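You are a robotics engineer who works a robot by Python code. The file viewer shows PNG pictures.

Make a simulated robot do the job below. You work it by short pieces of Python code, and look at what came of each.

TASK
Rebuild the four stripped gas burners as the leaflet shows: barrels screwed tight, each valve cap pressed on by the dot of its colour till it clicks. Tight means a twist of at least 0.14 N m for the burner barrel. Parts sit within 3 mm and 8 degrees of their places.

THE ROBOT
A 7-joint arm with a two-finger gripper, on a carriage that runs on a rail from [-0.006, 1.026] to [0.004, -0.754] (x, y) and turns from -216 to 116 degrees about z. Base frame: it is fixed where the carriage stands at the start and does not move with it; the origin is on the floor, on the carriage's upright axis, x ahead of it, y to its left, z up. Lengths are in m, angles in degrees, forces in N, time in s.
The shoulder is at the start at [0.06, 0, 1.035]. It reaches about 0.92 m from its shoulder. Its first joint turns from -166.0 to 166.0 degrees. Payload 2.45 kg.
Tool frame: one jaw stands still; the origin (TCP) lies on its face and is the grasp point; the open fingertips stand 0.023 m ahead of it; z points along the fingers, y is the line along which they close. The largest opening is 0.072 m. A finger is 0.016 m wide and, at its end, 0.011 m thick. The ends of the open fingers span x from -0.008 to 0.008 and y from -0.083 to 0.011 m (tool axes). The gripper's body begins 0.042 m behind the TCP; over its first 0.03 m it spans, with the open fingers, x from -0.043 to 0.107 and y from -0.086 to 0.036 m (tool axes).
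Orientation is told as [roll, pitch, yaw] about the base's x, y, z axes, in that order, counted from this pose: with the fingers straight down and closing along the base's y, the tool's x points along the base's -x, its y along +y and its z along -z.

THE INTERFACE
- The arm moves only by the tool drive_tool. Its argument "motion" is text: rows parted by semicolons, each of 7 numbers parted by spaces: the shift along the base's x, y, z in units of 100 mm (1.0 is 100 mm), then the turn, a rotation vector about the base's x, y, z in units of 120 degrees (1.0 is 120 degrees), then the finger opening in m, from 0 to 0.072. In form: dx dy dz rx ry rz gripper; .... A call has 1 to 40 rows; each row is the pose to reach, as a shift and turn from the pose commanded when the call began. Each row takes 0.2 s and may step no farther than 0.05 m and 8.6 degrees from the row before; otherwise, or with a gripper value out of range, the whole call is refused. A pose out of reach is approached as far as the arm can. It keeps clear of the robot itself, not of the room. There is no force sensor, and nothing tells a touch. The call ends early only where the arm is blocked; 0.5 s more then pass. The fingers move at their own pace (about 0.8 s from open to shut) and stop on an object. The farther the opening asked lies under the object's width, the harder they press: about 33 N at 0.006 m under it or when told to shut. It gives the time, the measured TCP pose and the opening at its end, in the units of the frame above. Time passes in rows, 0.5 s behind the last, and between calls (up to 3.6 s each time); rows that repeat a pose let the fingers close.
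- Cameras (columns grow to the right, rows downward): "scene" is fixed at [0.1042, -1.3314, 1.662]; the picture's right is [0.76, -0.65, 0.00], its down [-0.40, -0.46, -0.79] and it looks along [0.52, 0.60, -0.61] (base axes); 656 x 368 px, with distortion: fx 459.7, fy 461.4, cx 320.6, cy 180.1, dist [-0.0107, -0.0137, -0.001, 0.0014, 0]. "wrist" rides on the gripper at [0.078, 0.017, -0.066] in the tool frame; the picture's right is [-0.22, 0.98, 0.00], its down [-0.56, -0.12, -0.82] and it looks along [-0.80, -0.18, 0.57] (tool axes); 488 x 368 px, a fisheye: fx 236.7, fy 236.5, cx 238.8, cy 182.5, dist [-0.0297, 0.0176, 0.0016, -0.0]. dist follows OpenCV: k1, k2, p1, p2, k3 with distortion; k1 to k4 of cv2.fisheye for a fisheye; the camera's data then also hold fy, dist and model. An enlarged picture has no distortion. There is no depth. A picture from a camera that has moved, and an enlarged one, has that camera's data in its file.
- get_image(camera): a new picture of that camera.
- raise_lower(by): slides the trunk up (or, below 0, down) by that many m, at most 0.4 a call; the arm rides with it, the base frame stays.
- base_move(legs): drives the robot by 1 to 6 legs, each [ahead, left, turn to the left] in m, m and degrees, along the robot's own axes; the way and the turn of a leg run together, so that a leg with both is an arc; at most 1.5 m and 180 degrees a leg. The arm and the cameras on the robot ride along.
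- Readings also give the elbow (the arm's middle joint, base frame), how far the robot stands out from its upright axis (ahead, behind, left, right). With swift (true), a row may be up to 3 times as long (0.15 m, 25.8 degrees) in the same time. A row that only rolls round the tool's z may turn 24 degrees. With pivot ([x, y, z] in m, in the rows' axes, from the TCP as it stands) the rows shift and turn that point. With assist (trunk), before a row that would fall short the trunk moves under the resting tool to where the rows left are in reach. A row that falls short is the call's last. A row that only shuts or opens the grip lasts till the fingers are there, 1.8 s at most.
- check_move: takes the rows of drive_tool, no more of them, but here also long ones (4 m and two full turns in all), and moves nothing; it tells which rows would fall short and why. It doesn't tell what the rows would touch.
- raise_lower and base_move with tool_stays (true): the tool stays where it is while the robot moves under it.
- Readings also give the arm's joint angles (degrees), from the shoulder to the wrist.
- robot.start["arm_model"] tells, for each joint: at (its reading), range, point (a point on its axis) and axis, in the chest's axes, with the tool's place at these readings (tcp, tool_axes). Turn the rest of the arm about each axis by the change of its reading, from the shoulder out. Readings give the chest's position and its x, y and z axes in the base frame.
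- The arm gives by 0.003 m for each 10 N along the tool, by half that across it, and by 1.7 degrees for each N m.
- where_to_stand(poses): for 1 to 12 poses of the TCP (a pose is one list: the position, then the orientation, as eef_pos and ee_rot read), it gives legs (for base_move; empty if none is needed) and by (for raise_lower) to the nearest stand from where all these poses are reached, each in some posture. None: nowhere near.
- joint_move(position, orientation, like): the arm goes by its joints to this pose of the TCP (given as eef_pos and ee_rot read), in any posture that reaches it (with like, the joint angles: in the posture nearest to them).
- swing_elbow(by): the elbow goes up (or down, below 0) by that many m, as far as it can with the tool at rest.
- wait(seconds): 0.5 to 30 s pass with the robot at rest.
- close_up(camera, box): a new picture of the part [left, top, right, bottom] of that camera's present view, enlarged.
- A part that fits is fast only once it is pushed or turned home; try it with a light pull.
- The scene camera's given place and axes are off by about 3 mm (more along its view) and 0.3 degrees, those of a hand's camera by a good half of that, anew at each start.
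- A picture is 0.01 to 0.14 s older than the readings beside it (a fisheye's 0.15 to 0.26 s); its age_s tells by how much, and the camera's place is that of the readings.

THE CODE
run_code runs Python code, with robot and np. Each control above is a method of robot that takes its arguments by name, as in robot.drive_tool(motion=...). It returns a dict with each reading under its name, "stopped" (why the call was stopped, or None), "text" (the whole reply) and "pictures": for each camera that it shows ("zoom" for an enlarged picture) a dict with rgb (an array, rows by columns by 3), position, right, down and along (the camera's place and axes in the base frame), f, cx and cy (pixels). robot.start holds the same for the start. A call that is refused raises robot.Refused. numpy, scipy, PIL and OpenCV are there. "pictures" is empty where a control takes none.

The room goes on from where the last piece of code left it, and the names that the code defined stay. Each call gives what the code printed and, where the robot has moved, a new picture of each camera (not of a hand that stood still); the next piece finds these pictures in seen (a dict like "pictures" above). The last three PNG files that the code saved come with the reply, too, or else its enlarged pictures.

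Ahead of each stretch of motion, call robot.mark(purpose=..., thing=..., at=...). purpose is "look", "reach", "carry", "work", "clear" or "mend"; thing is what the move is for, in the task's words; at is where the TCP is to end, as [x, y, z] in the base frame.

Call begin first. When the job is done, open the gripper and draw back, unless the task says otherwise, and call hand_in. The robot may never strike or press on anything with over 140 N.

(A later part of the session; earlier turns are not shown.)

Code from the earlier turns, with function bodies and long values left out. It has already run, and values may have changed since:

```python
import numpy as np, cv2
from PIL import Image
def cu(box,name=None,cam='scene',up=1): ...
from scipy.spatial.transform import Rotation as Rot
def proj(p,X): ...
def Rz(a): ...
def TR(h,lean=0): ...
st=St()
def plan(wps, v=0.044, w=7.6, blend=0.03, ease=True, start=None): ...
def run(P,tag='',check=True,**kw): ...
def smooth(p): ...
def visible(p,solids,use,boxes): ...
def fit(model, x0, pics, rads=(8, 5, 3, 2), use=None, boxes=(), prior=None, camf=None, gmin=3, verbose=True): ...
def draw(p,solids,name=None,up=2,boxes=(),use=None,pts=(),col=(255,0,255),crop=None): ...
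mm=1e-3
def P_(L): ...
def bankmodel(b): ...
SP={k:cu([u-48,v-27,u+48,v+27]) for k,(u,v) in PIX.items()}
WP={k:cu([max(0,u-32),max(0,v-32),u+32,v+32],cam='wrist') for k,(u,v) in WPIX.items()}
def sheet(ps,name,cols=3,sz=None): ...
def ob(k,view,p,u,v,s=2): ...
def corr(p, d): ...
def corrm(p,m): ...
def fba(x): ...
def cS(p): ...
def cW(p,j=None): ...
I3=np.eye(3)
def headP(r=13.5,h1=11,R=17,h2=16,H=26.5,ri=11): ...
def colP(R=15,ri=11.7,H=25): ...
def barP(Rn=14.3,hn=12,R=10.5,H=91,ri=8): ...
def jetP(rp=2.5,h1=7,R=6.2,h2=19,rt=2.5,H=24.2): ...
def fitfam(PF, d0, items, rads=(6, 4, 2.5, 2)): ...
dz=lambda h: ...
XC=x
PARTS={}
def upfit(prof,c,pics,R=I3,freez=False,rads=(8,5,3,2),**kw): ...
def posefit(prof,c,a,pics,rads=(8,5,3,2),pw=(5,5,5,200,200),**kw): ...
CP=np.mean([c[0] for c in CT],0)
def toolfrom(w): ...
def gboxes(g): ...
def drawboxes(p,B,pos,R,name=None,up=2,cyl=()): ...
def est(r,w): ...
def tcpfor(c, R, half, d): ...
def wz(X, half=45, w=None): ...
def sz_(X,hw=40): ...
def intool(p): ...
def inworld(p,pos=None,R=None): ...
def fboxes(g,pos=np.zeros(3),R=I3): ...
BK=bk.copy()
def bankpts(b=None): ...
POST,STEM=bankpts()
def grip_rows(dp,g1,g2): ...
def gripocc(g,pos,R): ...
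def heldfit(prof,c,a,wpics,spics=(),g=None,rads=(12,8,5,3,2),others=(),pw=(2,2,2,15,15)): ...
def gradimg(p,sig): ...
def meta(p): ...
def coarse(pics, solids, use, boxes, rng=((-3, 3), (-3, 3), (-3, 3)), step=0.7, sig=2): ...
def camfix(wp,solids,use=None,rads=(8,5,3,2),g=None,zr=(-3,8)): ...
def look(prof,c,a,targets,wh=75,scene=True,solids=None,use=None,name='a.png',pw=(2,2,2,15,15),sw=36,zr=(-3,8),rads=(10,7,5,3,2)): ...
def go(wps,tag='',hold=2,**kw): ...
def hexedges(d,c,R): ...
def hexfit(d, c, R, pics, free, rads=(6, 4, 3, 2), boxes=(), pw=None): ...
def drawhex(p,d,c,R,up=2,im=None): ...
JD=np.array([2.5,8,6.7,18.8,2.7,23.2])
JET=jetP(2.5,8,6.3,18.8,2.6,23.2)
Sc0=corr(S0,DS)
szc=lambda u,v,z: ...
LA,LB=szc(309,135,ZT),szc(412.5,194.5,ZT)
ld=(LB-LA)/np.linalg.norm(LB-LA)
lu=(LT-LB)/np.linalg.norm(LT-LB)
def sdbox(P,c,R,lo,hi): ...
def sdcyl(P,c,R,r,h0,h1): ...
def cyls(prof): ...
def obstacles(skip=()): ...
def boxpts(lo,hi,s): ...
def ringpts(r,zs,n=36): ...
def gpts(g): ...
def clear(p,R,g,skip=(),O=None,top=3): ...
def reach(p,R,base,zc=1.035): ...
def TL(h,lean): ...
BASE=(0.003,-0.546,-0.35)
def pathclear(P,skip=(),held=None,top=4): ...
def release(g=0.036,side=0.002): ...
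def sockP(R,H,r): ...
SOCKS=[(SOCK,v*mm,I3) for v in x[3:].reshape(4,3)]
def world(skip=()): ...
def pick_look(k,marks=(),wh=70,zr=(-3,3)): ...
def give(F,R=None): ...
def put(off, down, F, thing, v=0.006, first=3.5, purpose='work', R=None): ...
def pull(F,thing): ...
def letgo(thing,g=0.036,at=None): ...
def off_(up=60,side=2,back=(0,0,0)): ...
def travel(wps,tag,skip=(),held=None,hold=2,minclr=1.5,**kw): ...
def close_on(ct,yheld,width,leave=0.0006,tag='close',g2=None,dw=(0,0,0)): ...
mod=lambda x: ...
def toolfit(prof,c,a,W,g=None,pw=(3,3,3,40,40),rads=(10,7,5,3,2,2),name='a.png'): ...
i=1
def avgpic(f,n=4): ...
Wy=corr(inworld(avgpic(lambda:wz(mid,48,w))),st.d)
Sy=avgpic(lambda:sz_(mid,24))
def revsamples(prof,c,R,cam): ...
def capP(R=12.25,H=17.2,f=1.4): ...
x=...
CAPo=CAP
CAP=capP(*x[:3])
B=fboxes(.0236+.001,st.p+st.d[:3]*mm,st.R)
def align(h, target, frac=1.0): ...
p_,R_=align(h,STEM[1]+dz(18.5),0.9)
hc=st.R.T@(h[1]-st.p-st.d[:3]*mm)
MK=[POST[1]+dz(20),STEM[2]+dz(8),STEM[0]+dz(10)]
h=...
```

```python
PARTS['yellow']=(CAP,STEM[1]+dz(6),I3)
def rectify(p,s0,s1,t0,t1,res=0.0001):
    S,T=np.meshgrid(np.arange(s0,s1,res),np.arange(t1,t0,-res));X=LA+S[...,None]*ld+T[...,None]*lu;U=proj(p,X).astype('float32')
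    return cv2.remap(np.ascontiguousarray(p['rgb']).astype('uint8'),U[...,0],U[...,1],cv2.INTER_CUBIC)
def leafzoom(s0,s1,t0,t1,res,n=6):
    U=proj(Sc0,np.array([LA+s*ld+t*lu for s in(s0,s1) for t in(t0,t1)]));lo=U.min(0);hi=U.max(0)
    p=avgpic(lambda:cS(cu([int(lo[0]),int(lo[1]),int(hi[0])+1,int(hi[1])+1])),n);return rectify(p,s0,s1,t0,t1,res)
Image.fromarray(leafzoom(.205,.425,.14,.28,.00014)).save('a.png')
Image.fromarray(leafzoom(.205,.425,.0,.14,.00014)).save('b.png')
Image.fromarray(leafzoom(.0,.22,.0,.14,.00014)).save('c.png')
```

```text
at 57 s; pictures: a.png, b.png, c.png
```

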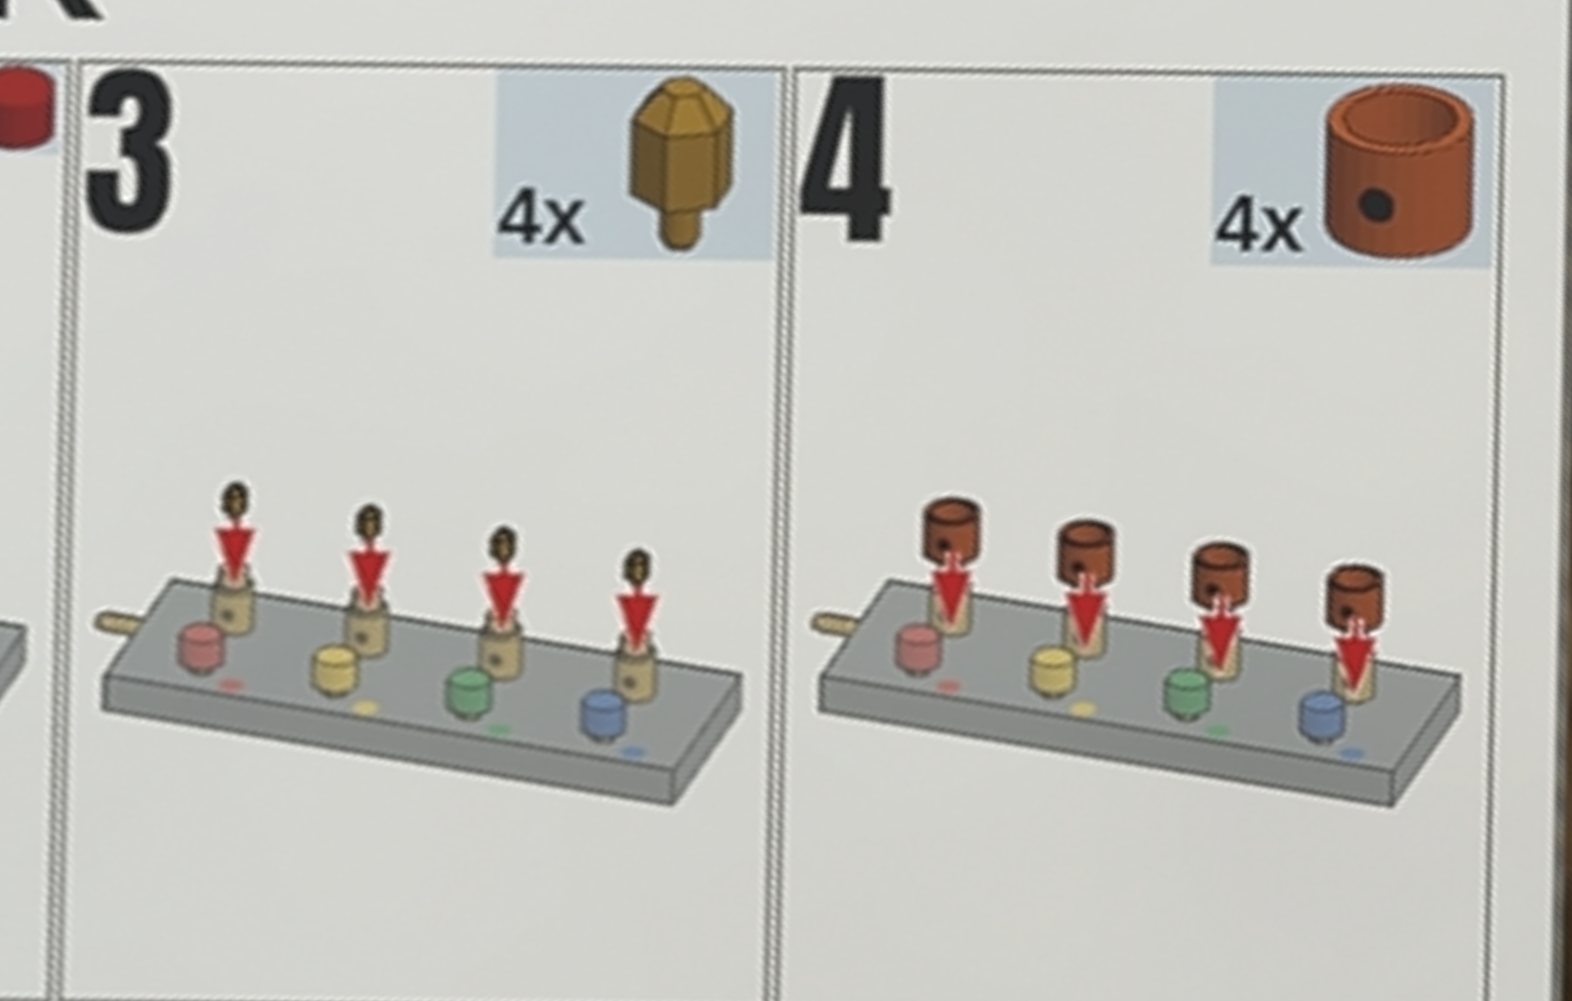

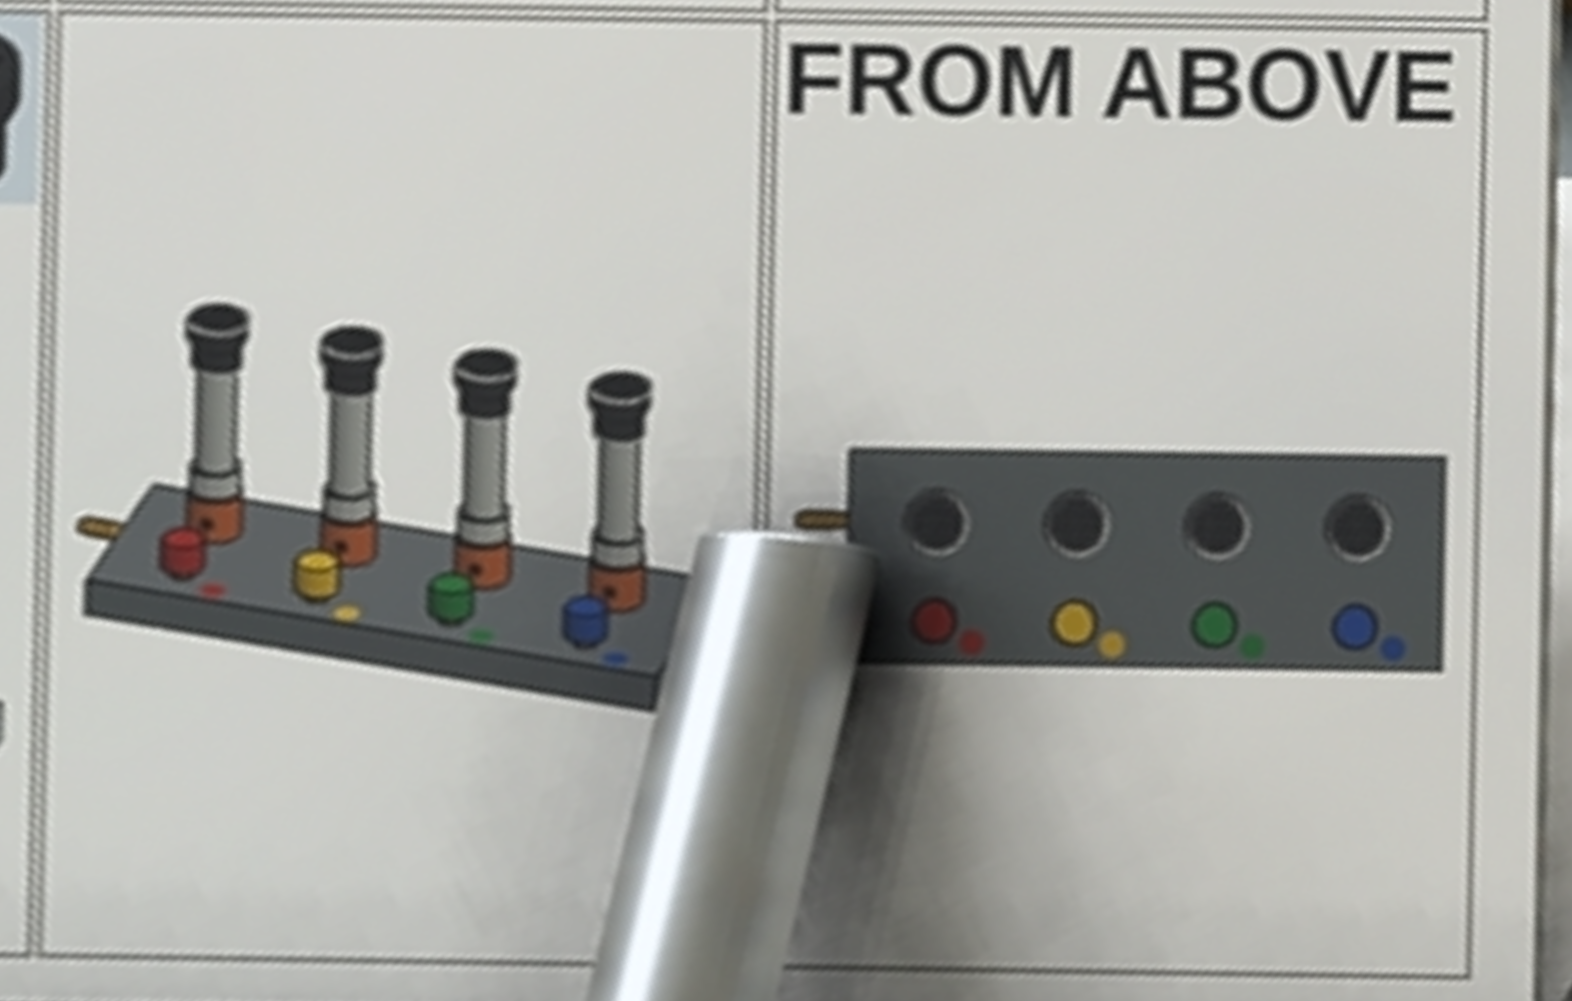

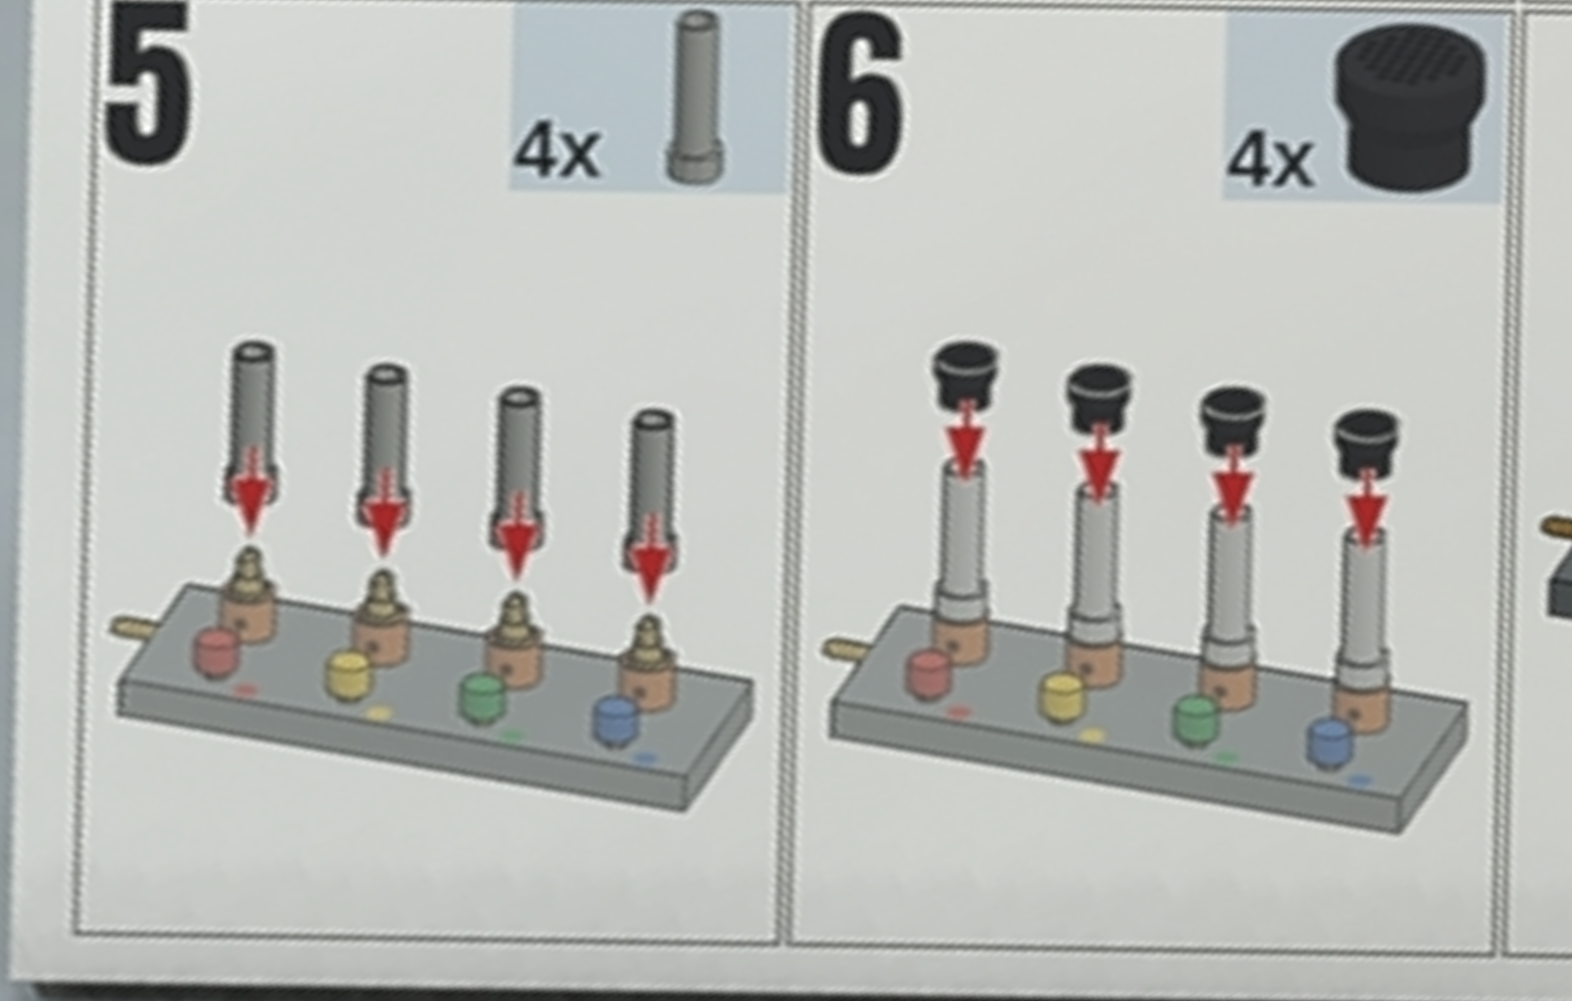

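```python
def jetpose(c,hd,lean,hi=False,back=2.5,hcorner=9.7,side=0.0064):
    R=TR(hd,lean) if hi else TL(hd,lean);f=Rz(hd)@[1,0,0]
    corner=c-f*back*mm+dz(hcorner);return corner-R@np.array([-.008 if hi else .008,-side,.023]),R
B2=(0.004,-0.754,0)
q=np.array([0,60,0,60,0,50,-10.])
for k,hds,leans,base,i in(('jetA',(21.2,-38.8),(30,33),BASE,3),('jetD',(-8.9,-69),(15,22),BASE,2),('jetC',(-29.8,),(31,34),B2,1)):
    for hd in hds:
        for ln in leans:
            p,R=jetpose(PARTS[k][1],hd,ln,side=.0064+.003);p2,R2=jetpose(POST[i]+dz(35.66-8),21.9,ln)
            print(k,hd,ln,reach(p,R,base),clear(p,R,.022,[k]),'|',reach(p2,R2,base),clear(p2,R2,.02))
res=[]
for hi in(False,True):
    for hd in(-63,-50,-15,-3,10,45,57,65):
        for ln in(14,18,22,26,30,34,38):
            for back,hcn in((2.5,9.7),(6,9.7),(10,9.7),(13,10)):
                p,R=jetpose(PARTS['jetB'][1],hd,ln,hi,back,hcn,side=.0064+.002);rc=reach(p,R,B2)
                if rc<.727:
                    cl=clear(p,R,.017,['jetB','board'],top=3);res.append((cl[0][0],hi,hd,ln,back,rc,cl))
for x in sorted(res,key=lambda x:-x[0])[:25]: print(x)
```

```text
jetA 21.2 30 0.598 [(9.7, 'F:board'), (17.7, 'F:table'), (24.9, 'B:barB')] | 0.732 [(1.7, 'F:post4'), (24.6, 'F:blue'), (36.0, 'F:stem4')]
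jetA 21.2 33 0.5909 [(9.7, 'F:board'), (17.7, 'F:table'), (23.7, 'B:board')] | 0.7223 [(1.7, 'F:post4'), (24.6, 'F:blue'), (35.4, 'B:post2')]
jetA -38.8 30 0.5961 [(9.7, 'F:board'), (17.7, 'F:table'), (22.3, 'B:headA')] | 0.732 [(1.7, 'F:post4'), (24.6, 'F:blue'), (36.0, 'F:stem4')]
jetA -38.8 33 0.5877 [(9.7, 'F:board'), (17.7, 'F:table'), (19.5, 'B:headA')] | 0.7223 [(1.7, 'F:post4'), (24.6, 'F:blue'), (35.4, 'B:post2')]
jetD -8.9 15 0.6852 [(9.7, 'F:board'), (13.1, 'F:sock4'), (16.6, 'F:colC')] | 0.7162 [(1.7, 'F:post3'), (24.6, 'F:green'), (36.0, 'F:stem3')]
jetD -8.9 22 0.6652 [(9.7, 'F:board'), (12.4, 'F:sock4'), (17.2, 'F:colC')] | 0.6917 [(1.7, 'F:post3'), (24.6, 'F:green'), (36.0, 'F:stem3')]
jetD -69 15 0.6928 [(8.9, 'F:colC'), (9.7, 'F:board'), (17.7, 'F:table')] | 0.7162 [(1.7, 'F:post3'), (24.6, 'F:green'), (36.0, 'F:stem3')]
jetD -69 22 0.6718 [(9.5, 'F:colC'), (9.7, 'F:board'), (17.7, 'F:table')] | 0.6917 [(1.7, 'F:post3'), (24.6, 'F:green'), (36.0, 'F:stem3')]
jetC -29.8 31 0.734 [(9.7, 'F:board'), (17.7, 'F:table'), (28.1, 'B:board')] | 0.7234 [(1.7, 'F:post2'), (24.6, 'F:yellow'), (36.0, 'F:stem2')]
jetC -29.8 34 0.7248 [(9.7, 'F:board'), (17.7, 'F:table'), (21.5, 'B:board')] | 0.7145 [(1.7, 'F:post2'), (24.6, 'F:yellow'), (35.9, 'B:red')]
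(8.2, False, 57, 26, 13, 0.723, [(8.2, 'B:barC'), (9.5, 'F:peg2'), (11.0, 'B:barB')])
(7.1, False, 57, 26, 10, 0.7242, [(7.1, 'F:peg2'), (9.9, 'B:barB'), (10.8, 'B:barC')])
(6.2, True, 45, 26, 10, 0.7219, [(6.2, 'B:barC'), (7.3, 'F:peg2'), (17.6, 'B:barB')])
(4.9, False, 57, 30, 6, 0.7204, [(4.9, 'F:peg2'), (6.7, 'B:barC'), (9.0, 'B:barB')])
(4.6, True, 45, 30, 6, 0.7165, [(4.6, 'B:barC'), (5.1, 'F:peg2'), (16.7, 'B:barB')])
(4.5, True, 45, 26, 6, 0.7243, [(4.5, 'F:peg2'), (9.1, 'B:barC'), (17.7, 'F:table')])
(4.4, True, 45, 26, 13, 0.7201, [(4.4, 'B:barC'), (9.7, 'F:peg2'), (16.9, 'B:barB')])
(4.3, False, 57, 26, 6, 0.7258, [(4.3, 'F:peg2'), (6.8, 'B:barB'), (13.9, 'B:barC')])
(3.9, False, 57, 30, 10, 0.7188, [(3.9, 'B:barC'), (7.7, 'F:peg2'), (9.4, 'B:barB')])
(3.9, True, 10, 22, 13, 0.6964, [(3.9, 'F:peg2'), (4.7, 'B:barA'), (6.0, 'B:barB')])
(3.7, False, 57, 34, 2.5, 0.7168, [(3.7, 'B:barC'), (4.1, 'F:peg2'), (8.1, 'B:barB')])
(3.5, True, 10, 18, 13, 0.7098, [(3.5, 'F:peg2'), (3.6, 'B:barA'), (12.7, 'B:barB')])
(3.4, True, 45, 30, 2.5, 0.7186, [(3.4, 'F:peg2'), (6.0, 'B:barC'), (17.3, 'B:barB')])
(3.3, False, 57, 30, 2.5, 0.7218, [(3.3, 'F:peg2'), (6.3, 'B:barB'), (9.9, 'B:barC')])
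(3.2, False, -3, 30, 13, 0.6657, [(3.2, 'F:peg2'), (7.8, 'B:barB'), (12.6, 'B:barC')])
(3.2, False, 10, 18, 13, 0.7057, [(3.2, 'B:barC'), (3.3, 'F:peg2'), (18.0, 'F:table')])
(3.2, False, 10, 22, 13, 0.6923, [(3.2, 'B:barC'), (3.7, 'F:peg2'), (18.0, 'F:table')])
(3.2, False, 10, 26, 13, 0.6792, [(3.2, 'B:barC'), (4.3, 'F:peg2'), (15.0, 'B:barB')])
(3.2, False, 10, 30, 13, 0.6666, [(3.2, 'B:barC'), (5.2, 'F:peg2'), (9.7, 'B:barB')])
(3.2, False, 10, 34, 10, 0.6573, [(3.2, 'B:barC'), (3.7, 'F:peg2'), (4.2, 'B:barB')])
(3.2, True, 10, 14, 13, 0.7234, [(3.2, 'F:peg2'), (3.6, 'B:barA'), (18.0, 'F:table')])
(3.0, False, 10, 14, 13, 0.7194, [(3.0, 'F:peg2'), (3.2, 'B:barC'), (18.0, 'F:table')])
(3.0, True, 45, 30, 10, 0.7142, [(3.0, 'B:barC'), (7.9, 'F:peg2'), (15.2, 'B:barB')])
(2.9, False, 10, 34, 13, 0.6544, [(2.9, 'B:barB'), (3.2, 'B:barC'), (6.1, 'F:peg2')])
(2.7, False, 57, 30, 13, 0.7176, [(2.7, 'B:barC'), (7.3, 'B:barB'), (10.1, 'F:peg2')])
at 57 s; pictures: none, as the robot has not moved
```

```python
def jet_look(k,marks,wh=45):
    pr,c,R=PARTS[k];w=robot.get_image(camera='wrist')['pictures']['wrist'];mid=c+dz(12)
    W=[wz(mid,wh,w)]+[wz(t,45,w) for t in marks];WS=world()
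    use=[i for i,s in enumerate(WS) if s[0] is not JET and np.linalg.norm(s[1]-c)<.25]
    d=camfix(W,WS,use=use,zr=(-3,3));wp=[corr(inworld(p),d) for p in W];pos=st.p+d[:3]*mm;B=fboxes(st.last['finger_gap'],pos,st.R);S=sz_(mid,30)
    _,c2,R2,e=hexfit(JD,c,R,wp[:1],'',rads=(14,9,6,4,3,2),boxes=B,pw=[.6,.6,.3,1,1,100]+[.001]*6)
    im=drawboxes(S,gboxes(st.last['finger_gap']+.003)[:2],pos,st.R)[:746,200:1112]
    sm=np.concatenate([cv2.resize(draw(p,WS,use=use,boxes=B,up=1),(230,230),interpolation=cv2.INTER_AREA) for p in wp[1:]]+[np.zeros((230,912,3),'uint8')],1)[:,:912]
    sheet([drawhex(wp[0],JD,c2,R2),np.concatenate([im,sm],0)],'a.png',2)
    Rc=Rot.from_rotvec(d[3:]*mm).as_matrix()@st.R;pc=wp[0]['position']-Rc@CP
    ct=Rc.T@(c2-pc);print('cam corr',d.round(2),'jet shift',((c2-c)*1000).round(2),'yaw',(np.degrees(np.arctan2(R2[1,0],R2[0,0]))%60).round(1),'base in tool',(ct*1000).round(2),'planned',(st.R.T@(c-st.p)*1000).round(2),'e',round(e,3));st.W,st.S,st.d=wp,S,d
    return ct
letgo('yellow valve cap')
k='jetA';pg,Rg=jetpose(PARTS[k][1]-dz(0.8),21.5,33,side=.0064+.004)
robot.mark(purpose='reach',thing='jet',at=pg.tolist())
r=travel(off_(55)+[(pg+dz(70)+[-.01,.02,0],Rg,0.024),(pg+dz(25),None,None,.025),(pg,None,None,0.012)],'jetA pre',skip=['yellow'],blend=0.04)
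ct=jet_look(k,[SOCKS[0][1]+dz(6),PARTS['headA'][1]+dz(10),PARTS['barB'][1]+dz(15),PARTS['headB'][1]+dz(10)])
```

```text
let go t 58.2 stop None pos [ 0.6474 -0.2695  0.9029] meas-cmd mm [-0.5 -0.5 -0.5] deg [0.14 0.03 0.14] gap 0.0357 q [-9.7, 49.6, 18.4, 89.7, 8.1, 21.6, -50.2] base [0.0033, -0.5455, -0.7] chest z 1.0341
19 rows; clear [(3.3, 'F:bank', 0), (4.1, 'F:jetA', 15), (7.6, 'F:stem2', 0), (8.9, 'F:board', 16), (16.9, 'F:table', 16)]
jetA pre t 62.1 stop None pos [ 0.7077 -0.7196  0.8906] meas-cmd mm [ 0.3 -0.7 -1.4] deg [ 0.19 -0.03  0.21] gap 0.024 q [33.3, 53.7, 21.7, 85.6, 11.9, 22.7, -67.0] base [0.0033, -0.5455, -0.8] chest z 1.0341
fit n 648 med px 0.48
cam corr [-0.4  -0.9   1.99  0.26 -0.53  2.2 ] jet shift [0.55 0.32 0.35] yaw 23.4 base in tool [10.64 -9.86 33.93] planned [ 10.75 -10.4   31.83] e 0.133
at 62 s; pictures: scene, wrist, a.png
```

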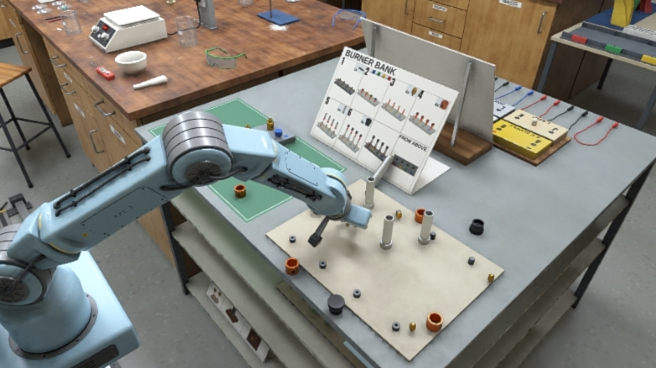

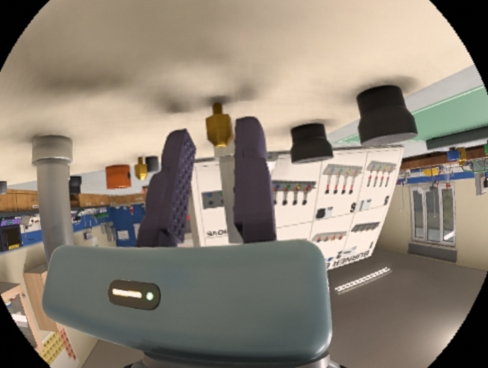

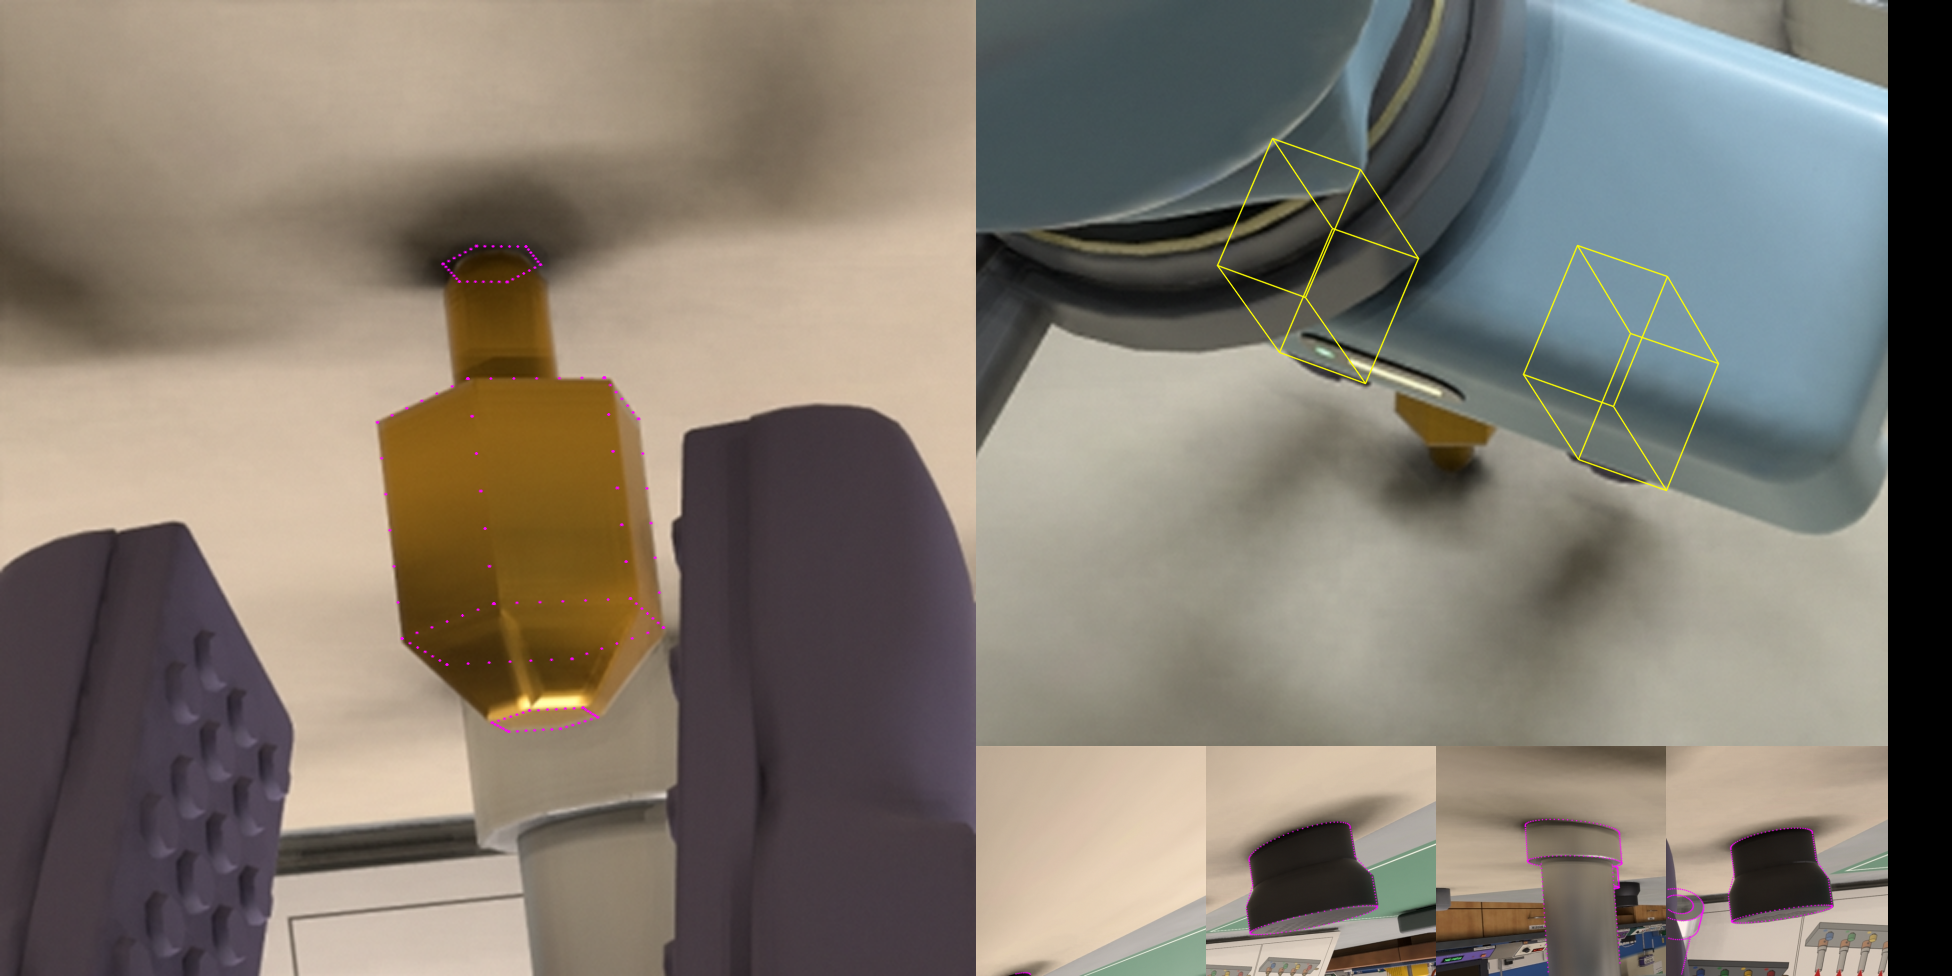

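```python
def close_jet(ct,dw=(0,0,0),leave=0.0003,yheld=-.0064):
    dw=np.array(dw,float);dp=st.R[:,1]*(ct[1]-yheld+leave)+dw;c=ct-st.R.T@dw
    run([(st.p+dp,st.R,.018),(st.p+dp,st.R,.0145),(st.p+dp,st.R,.005)],'close');return np.array([c[0],yheld,c[2]])
def jet_held(i,hc,hR,marks,wh=48,zr=(-3,3),scene=True,name='a.png',pw=(1,1,1,30,30,100)):
    c=st.p+st.R@hc;R=st.R@hR;w=robot.get_image(camera='wrist')['pictures']['wrist'];mid=c+dz(4)
    W=[wz(mid,wh,w)]+[wz(t,50,w) for t in marks];S=avgpic(lambda:sz_(mid,26),3);WS=world()
    use=[j for j,s in enumerate(WS) if s[0] is not JET and np.linalg.norm(s[1]-c)<.25]
    d=camfix(W,WS+[(JET,c,R)],use=use,zr=zr);wp=[corr(inworld(p),d) for p in W]
    Rc=Rot.from_rotvec(d[3:]*mm).as_matrix()@st.R;pc=wp[0]['position']-Rc@CP;B=fboxes(st.last['finger_gap']-.0005,pc,Rc)
    B2=B+[(POST[i],I3,np.array([-.008,-.008,0]),np.array([.008,.008,.0357]))]
    _,c2,R2,e=hexfit(JD,pc+Rc@hc,Rc@hR,wp[:1]+([S] if scene else []),'',rads=(12,8,6,4,3,2),boxes=B2,pw=list(pw)+[.001]*6)
    im=drawhex(S,JD,c2,R2,im=draw(S,WS,use=use,boxes=B))[:746,200:1112]
    sm=np.concatenate([cv2.resize(draw(p,WS,use=use,boxes=B,up=1),(230,230),interpolation=cv2.INTER_AREA) for p in wp[1:]]+[np.zeros((230,912,3),'uint8')],1)[:,:912]
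    sheet([drawhex(wp[0],JD,c2,R2,im=draw(wp[0],WS,use=use,boxes=B)),np.concatenate([im,sm],0)],name,2)
    st.W,st.S,st.d=wp,S,np.r_[(pc-st.p)*1000,d[3:]];st.hc=Rc.T@(c2-pc);st.hR=Rc.T@R2
    print('hand corr',st.d.round(2),'in tool',(st.hc*1000).round(2),'axis',R2[:,2].round(3),'yaw',(np.degrees(np.arctan2(R2[1,0],R2[0,0]))%60).round(1),'e',round(e,3),'from hole',((c2-POST[i])*1000-[0,0,BK[8]]).round(2))
    return (JET,c2,R2)
f=Rz(21.5)@[1,0,0]
hc=close_jet(ct,dw=f*.001-dz(.8));hR=st.R.T@Rz(21.5)
i=3;Rp=TL(21.9,33);ph=POST[i]+dz(BK[8]+4)-Rp@hc;print(reach(ph,Rp,BASE),reach(ph+dz(25),Rp,BASE))
del PARTS['jetA']
robot.mark(purpose='carry',thing='jet',at=(ph-dz(12)).tolist())
travel([(st.p+dz(20),None,None,.02),(st.p+dz(85),None,None),(ph+dz(30)+[-.012,-.03,0],Rp,None),(ph+dz(12),None,None,0.02),(ph,None,None,0.01)],'jetA hover',held=(JET,hc,hR,.0105),blend=0.04)
h=jet_held(i,hc,hR,[POST[2]+dz(20),STEM[3]+dz(10),STEM[2]+dz(10)])
```

```text
close t 63.1 stop None pos [ 0.7093 -0.7226  0.8912] meas-cmd mm [-0.1 -1.1 -0. ] deg [0.04 0.12 0.05] gap 0.0121 q [32.9, 54.0, 21.1, 84.8, 11.6, 23.2, -66.7] base [0.0033, -0.5455, -0.8] chest z 1.0341
0.7231 0.7258
20 rows; clear [(1.3, 'H:board', 0), (4.0, 'H:post4', 17), (9.3, 'H:table', 0), (11.1, 'F:board', 0), (13.8, 'F:post4', 17)]
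Traceback (most recent call last):
  File "code51", line 24, in <module>
    travel([(st.p+dz(20),None,None,.02),(st.p+dz(85),None,None),(ph+dz(30)+[-.012,-.03,0],Rp,None),(ph+dz(12),None,None,0.02),(ph,None,None,0.01)],'jetA hover',held=(JET,hc,hR,.0105),blend=0.04)
    ~~~~~~^^^^^^^^^^^^^^^^^^^^^^^^^^^^^^^^^^^^^^^^^^^^^^^^^^^^^^^^^^^^^^^^^^^^^^^^^^^^^^^^^^^^^^^^^^^^^^^^^^^^^^^^^^^^^^^^^^^^^^^^^^^^^^^^^^^^^^^^^^^^^^^^^^^^^^^^^^^^^^^^^^^^^^^^^^^^^^^^^^^^^^^^
  File "code37", line 9, in travel
    if c[0][0]<minclr: raise Exception('too close')
                       ^^^^^^^^^^^^^^^^^^^^^^^^^^^^
Exception: too close
at 63 s; pictures: scene, wrist
```

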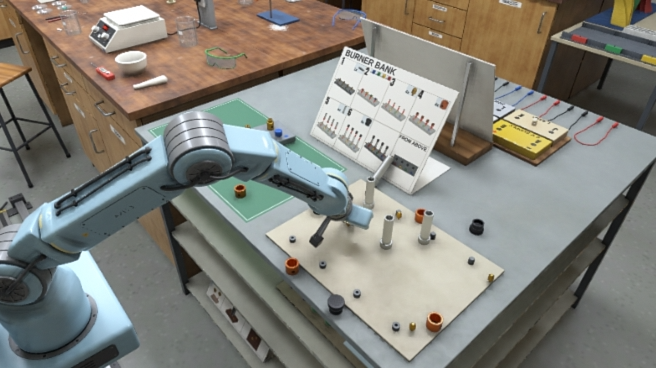

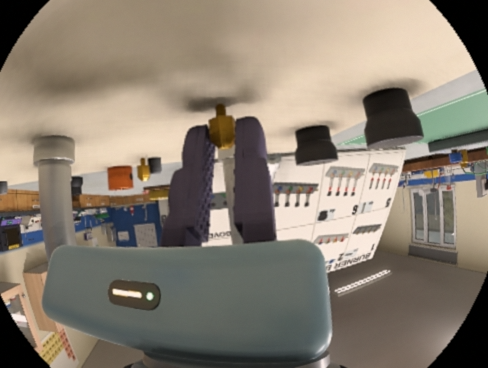

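```python
def travel(wps,tag,skip=(),held=None,hold=2,minclr=1.5,dry=False,**kw):
    P=plan(wps,**kw);P+=[P[-1]]*hold;c=pathclear(P,skip,held,top=6);print(len(P),'rows; clear',c)
    if min([d for d,k,n in c if not(k[0]=='H' and n==0)])<minclr: raise Exception('too close')
    return P if dry else run(P,tag)
travel([(st.p+dz(20),None,None,.02),(st.p+dz(85),None,None),(ph+dz(30)+[-.012,-.03,0],Rp,None),(ph+dz(12),None,None,0.02),(ph,None,None,0.01)],'jetA hover',held=(JET,hc,hR,.0105),blend=0.04)
h=jet_held(i,hc,hR,[POST[2]+dz(20),STEM[3]+dz(10),STEM[2]+dz(10)])
```

```text
20 rows; clear [(1.3, 'H:board', 0), (4.0, 'H:post4', 17), (9.3, 'H:table', 0), (11.1, 'F:board', 0), (13.8, 'F:post4', 17), (19.1, 'F:table', 0)]
jetA hover t 67.2 stop None pos [ 0.8203 -0.2346  0.9499] meas-cmd mm [ 0.3 -0.5  0.7] deg [-0.04  0.09  0.1 ] gap 0.0121 q [-25.8, 71.4, -11.9, 30.6, -0.5, 53.4, -18.0] base [0.0033, -0.5455, -0.8] chest z 1.0341
fit n 423 med px 0.29
hand corr [-0.23  0.12  2.52  0.31 -3.68 -1.57] in tool [10.66 -7.77 32.12] axis [ 0.002 -0.006  1.   ] yaw 24.1 e 0.182 from hole [ 0.4  -1.16  7.27]
at 67 s; pictures: scene, wrist, a.png
```

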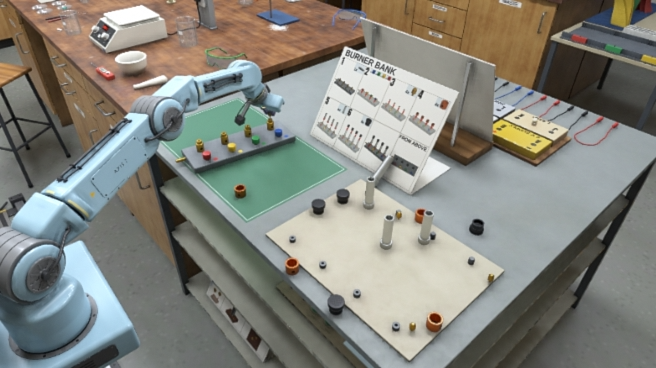

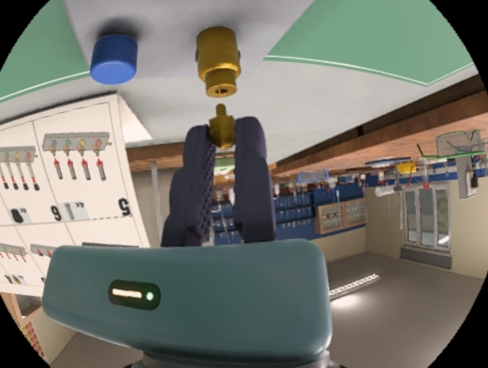

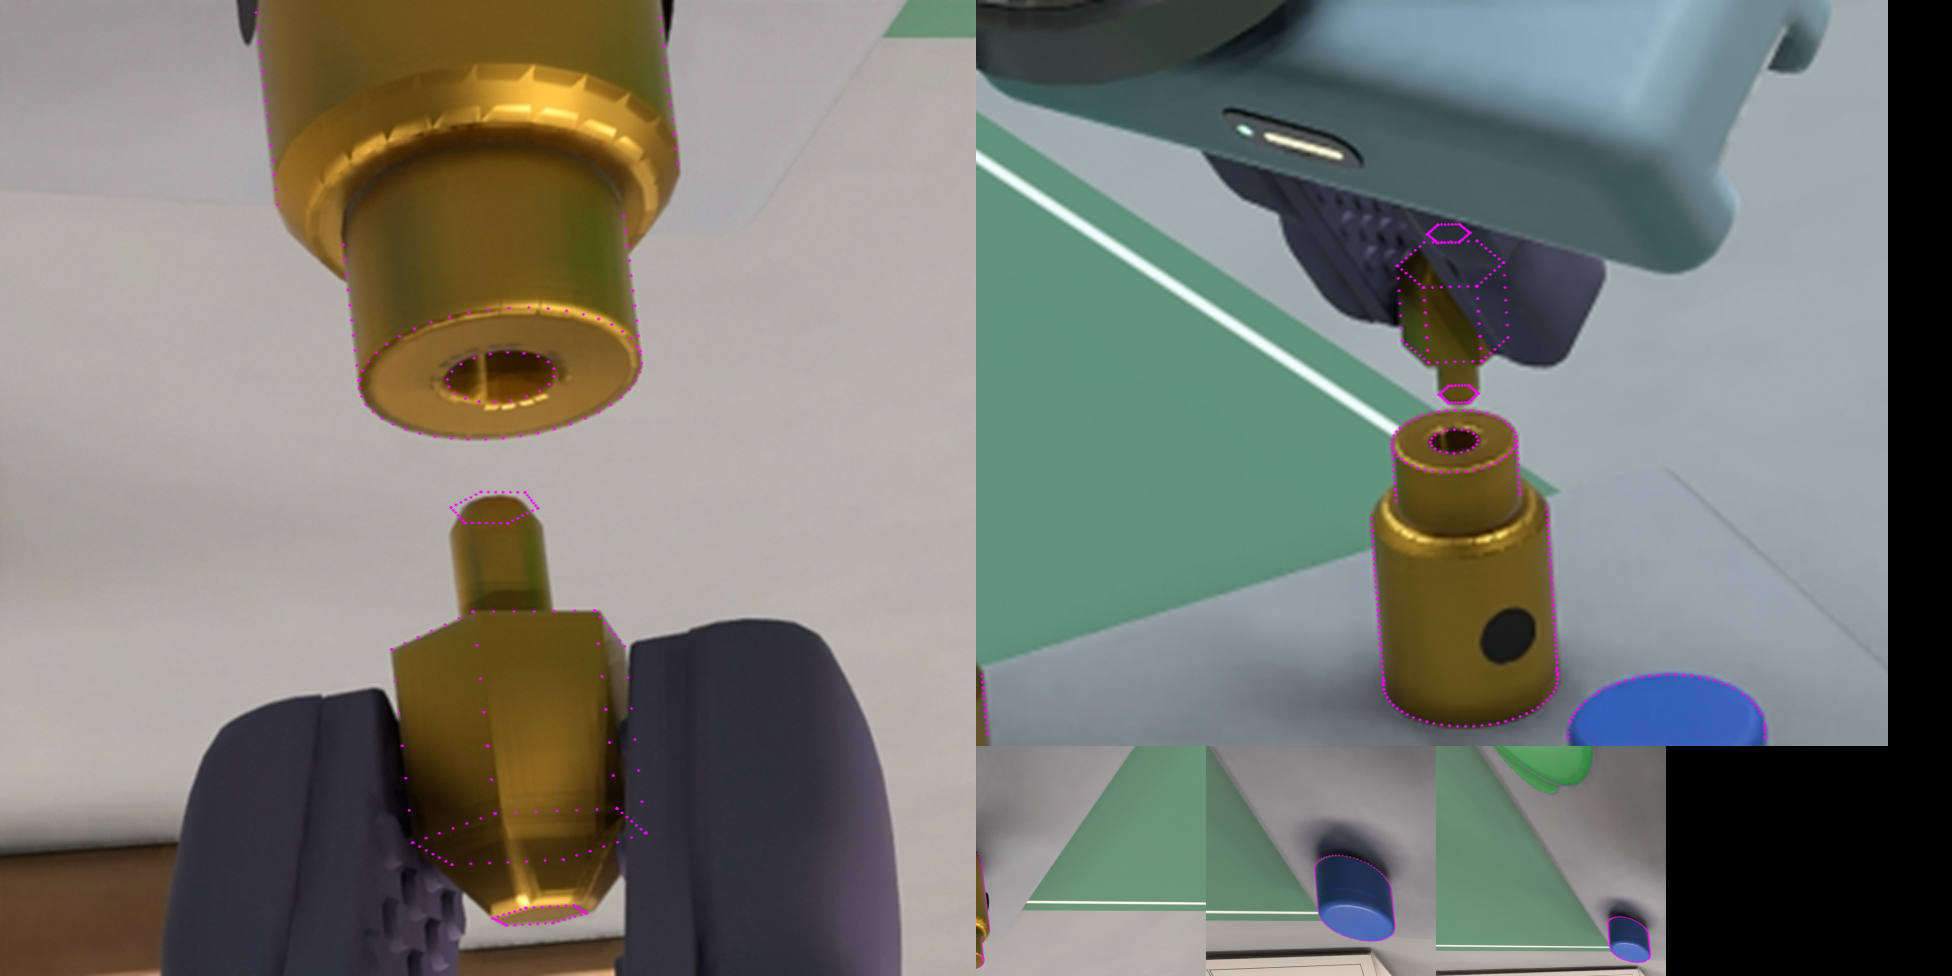

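```python
r=put([0.4,-1.1],7.2+8,12,'jet',v=0.005,first=3.5)
h=jet_held(i,st.hc,st.hR,[STEM[3]+dz(10),POST[3]+dz(12)],zr=(-2,12))
```

```text
put t 68.9 stop None pos [ 0.8202 -0.2338  0.9348] meas-cmd mm [-0.2 -1.1  3.8] deg [ 0.15 -0.15  0.15] gap 0.0121 q [-25.9, 72.0, -11.5, 32.0, 0.2, 50.8, -17.3] base [0.0033, -0.5455, -0.7] chest z 1.0353
fit n 336 med px 0.38
hand corr [-0.35 -0.32  5.07  0.02 -2.03 -1.78] in tool [12.5  -7.52 30.27] axis [-0.01   0.005  1.   ] yaw 23.6 e 0.228 from hole [-1.88 -0.92 -7.92]
at 69 s; pictures: scene, wrist, a.png
```

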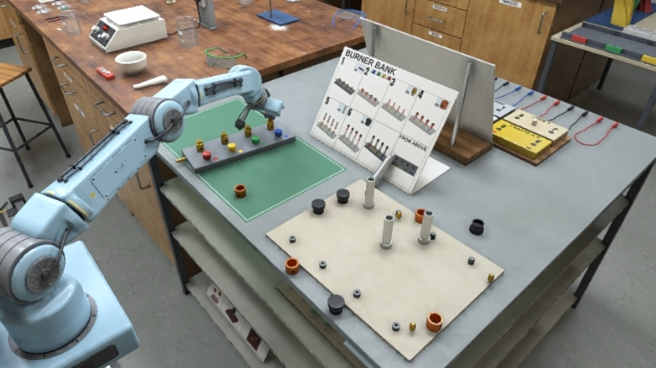

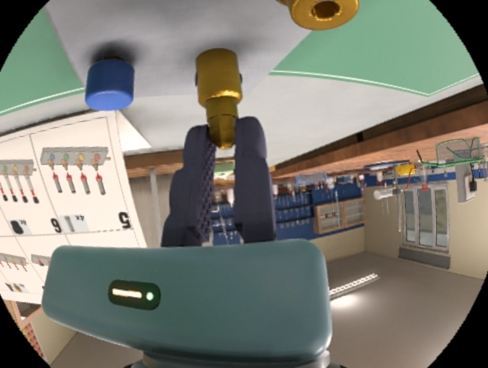

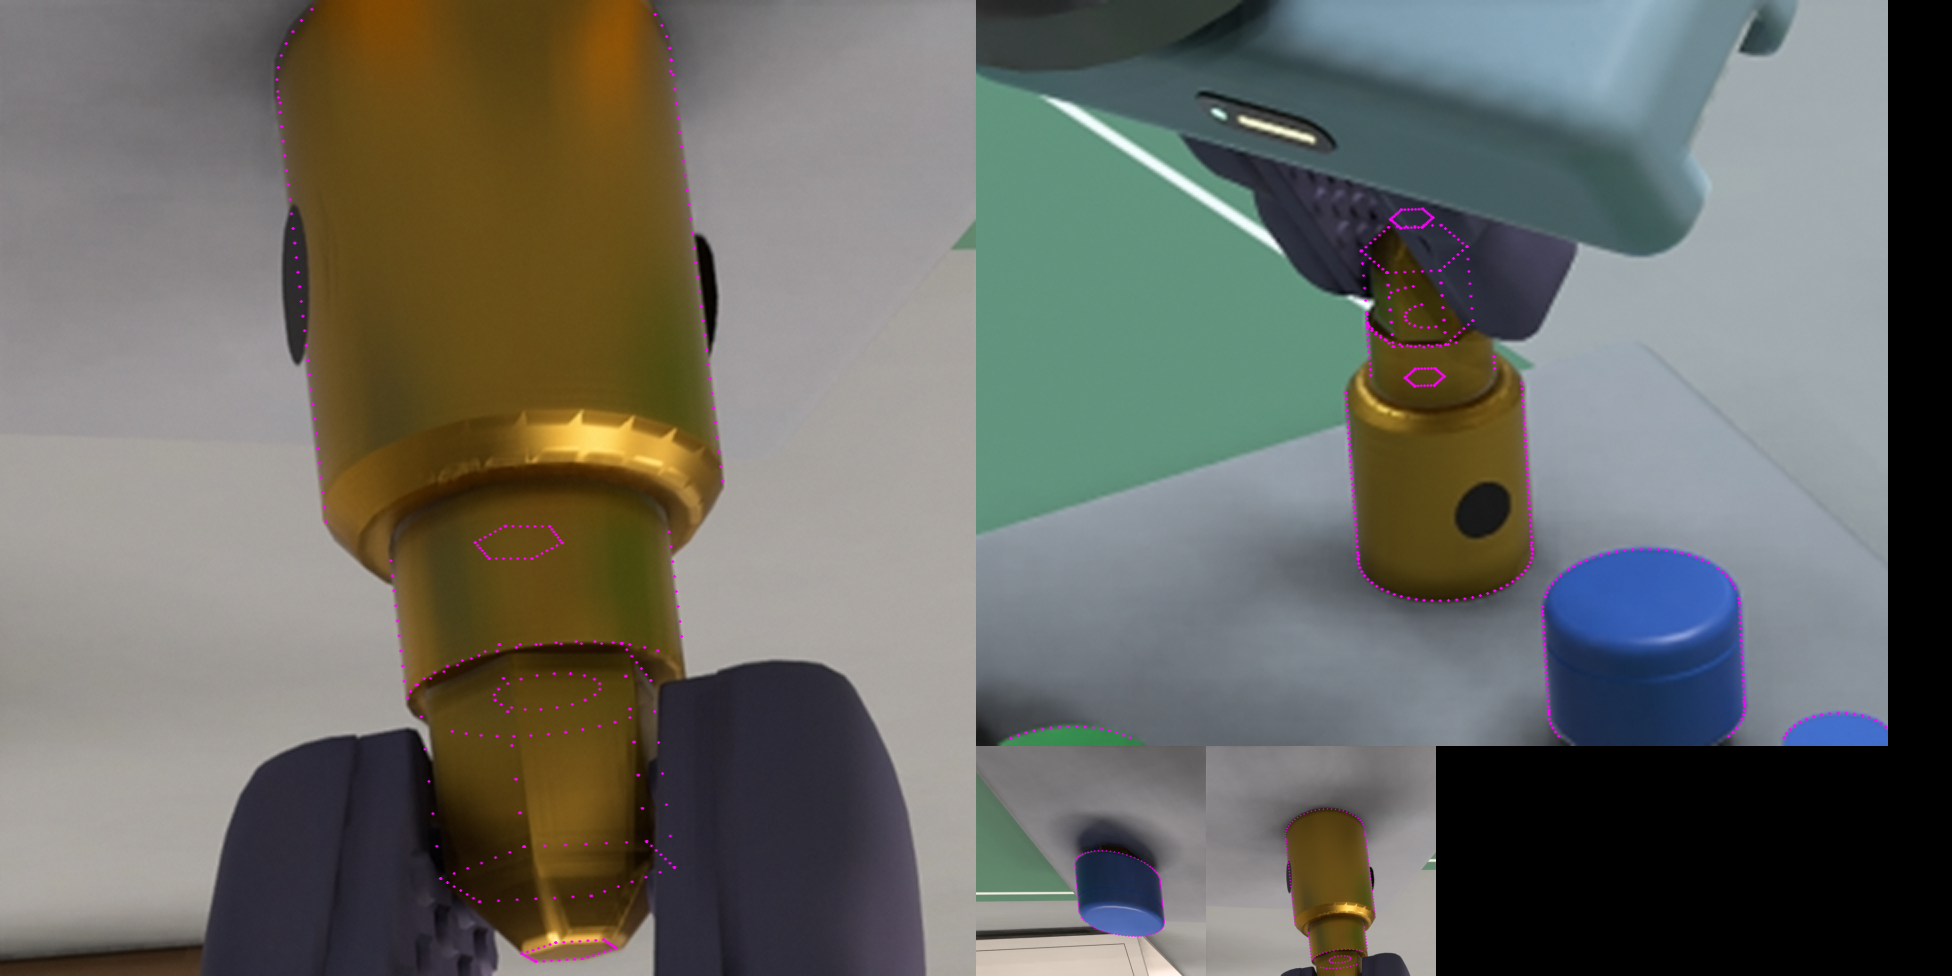

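```python
r=pull(5,'jet')
h=jet_held(i,np.array([.01066,-.00777,.03212]),st.hR,[STEM[3]+dz(10),POST[3]+dz(12)],zr=(-3,5),pw=(.1,.1,.1,1,1,1))
```

```text
pull t 69.8 stop None pos [ 0.8202 -0.2339  0.9348] meas-cmd mm [ 0.9 -0.8 -0.5] deg [0.08 0.03 0.15] gap 0.0121 q [-25.9, 71.7, -11.4, 32.4, 0.2, 50.7, -17.4] base [0.0033, -0.5455, -0.8] chest z 1.0353
fit n 316 med px 0.31
hand corr [ 0.67  0.1   0.73 -0.96 -1.46 -1.36] in tool [10.64 -7.98 31.99] axis [-0.01   0.005  1.   ] yaw 23.6 e 0.253 from hole [ 0.54 -0.46 -8.35]
at 70 s; pictures: scene, wrist, a.png
```

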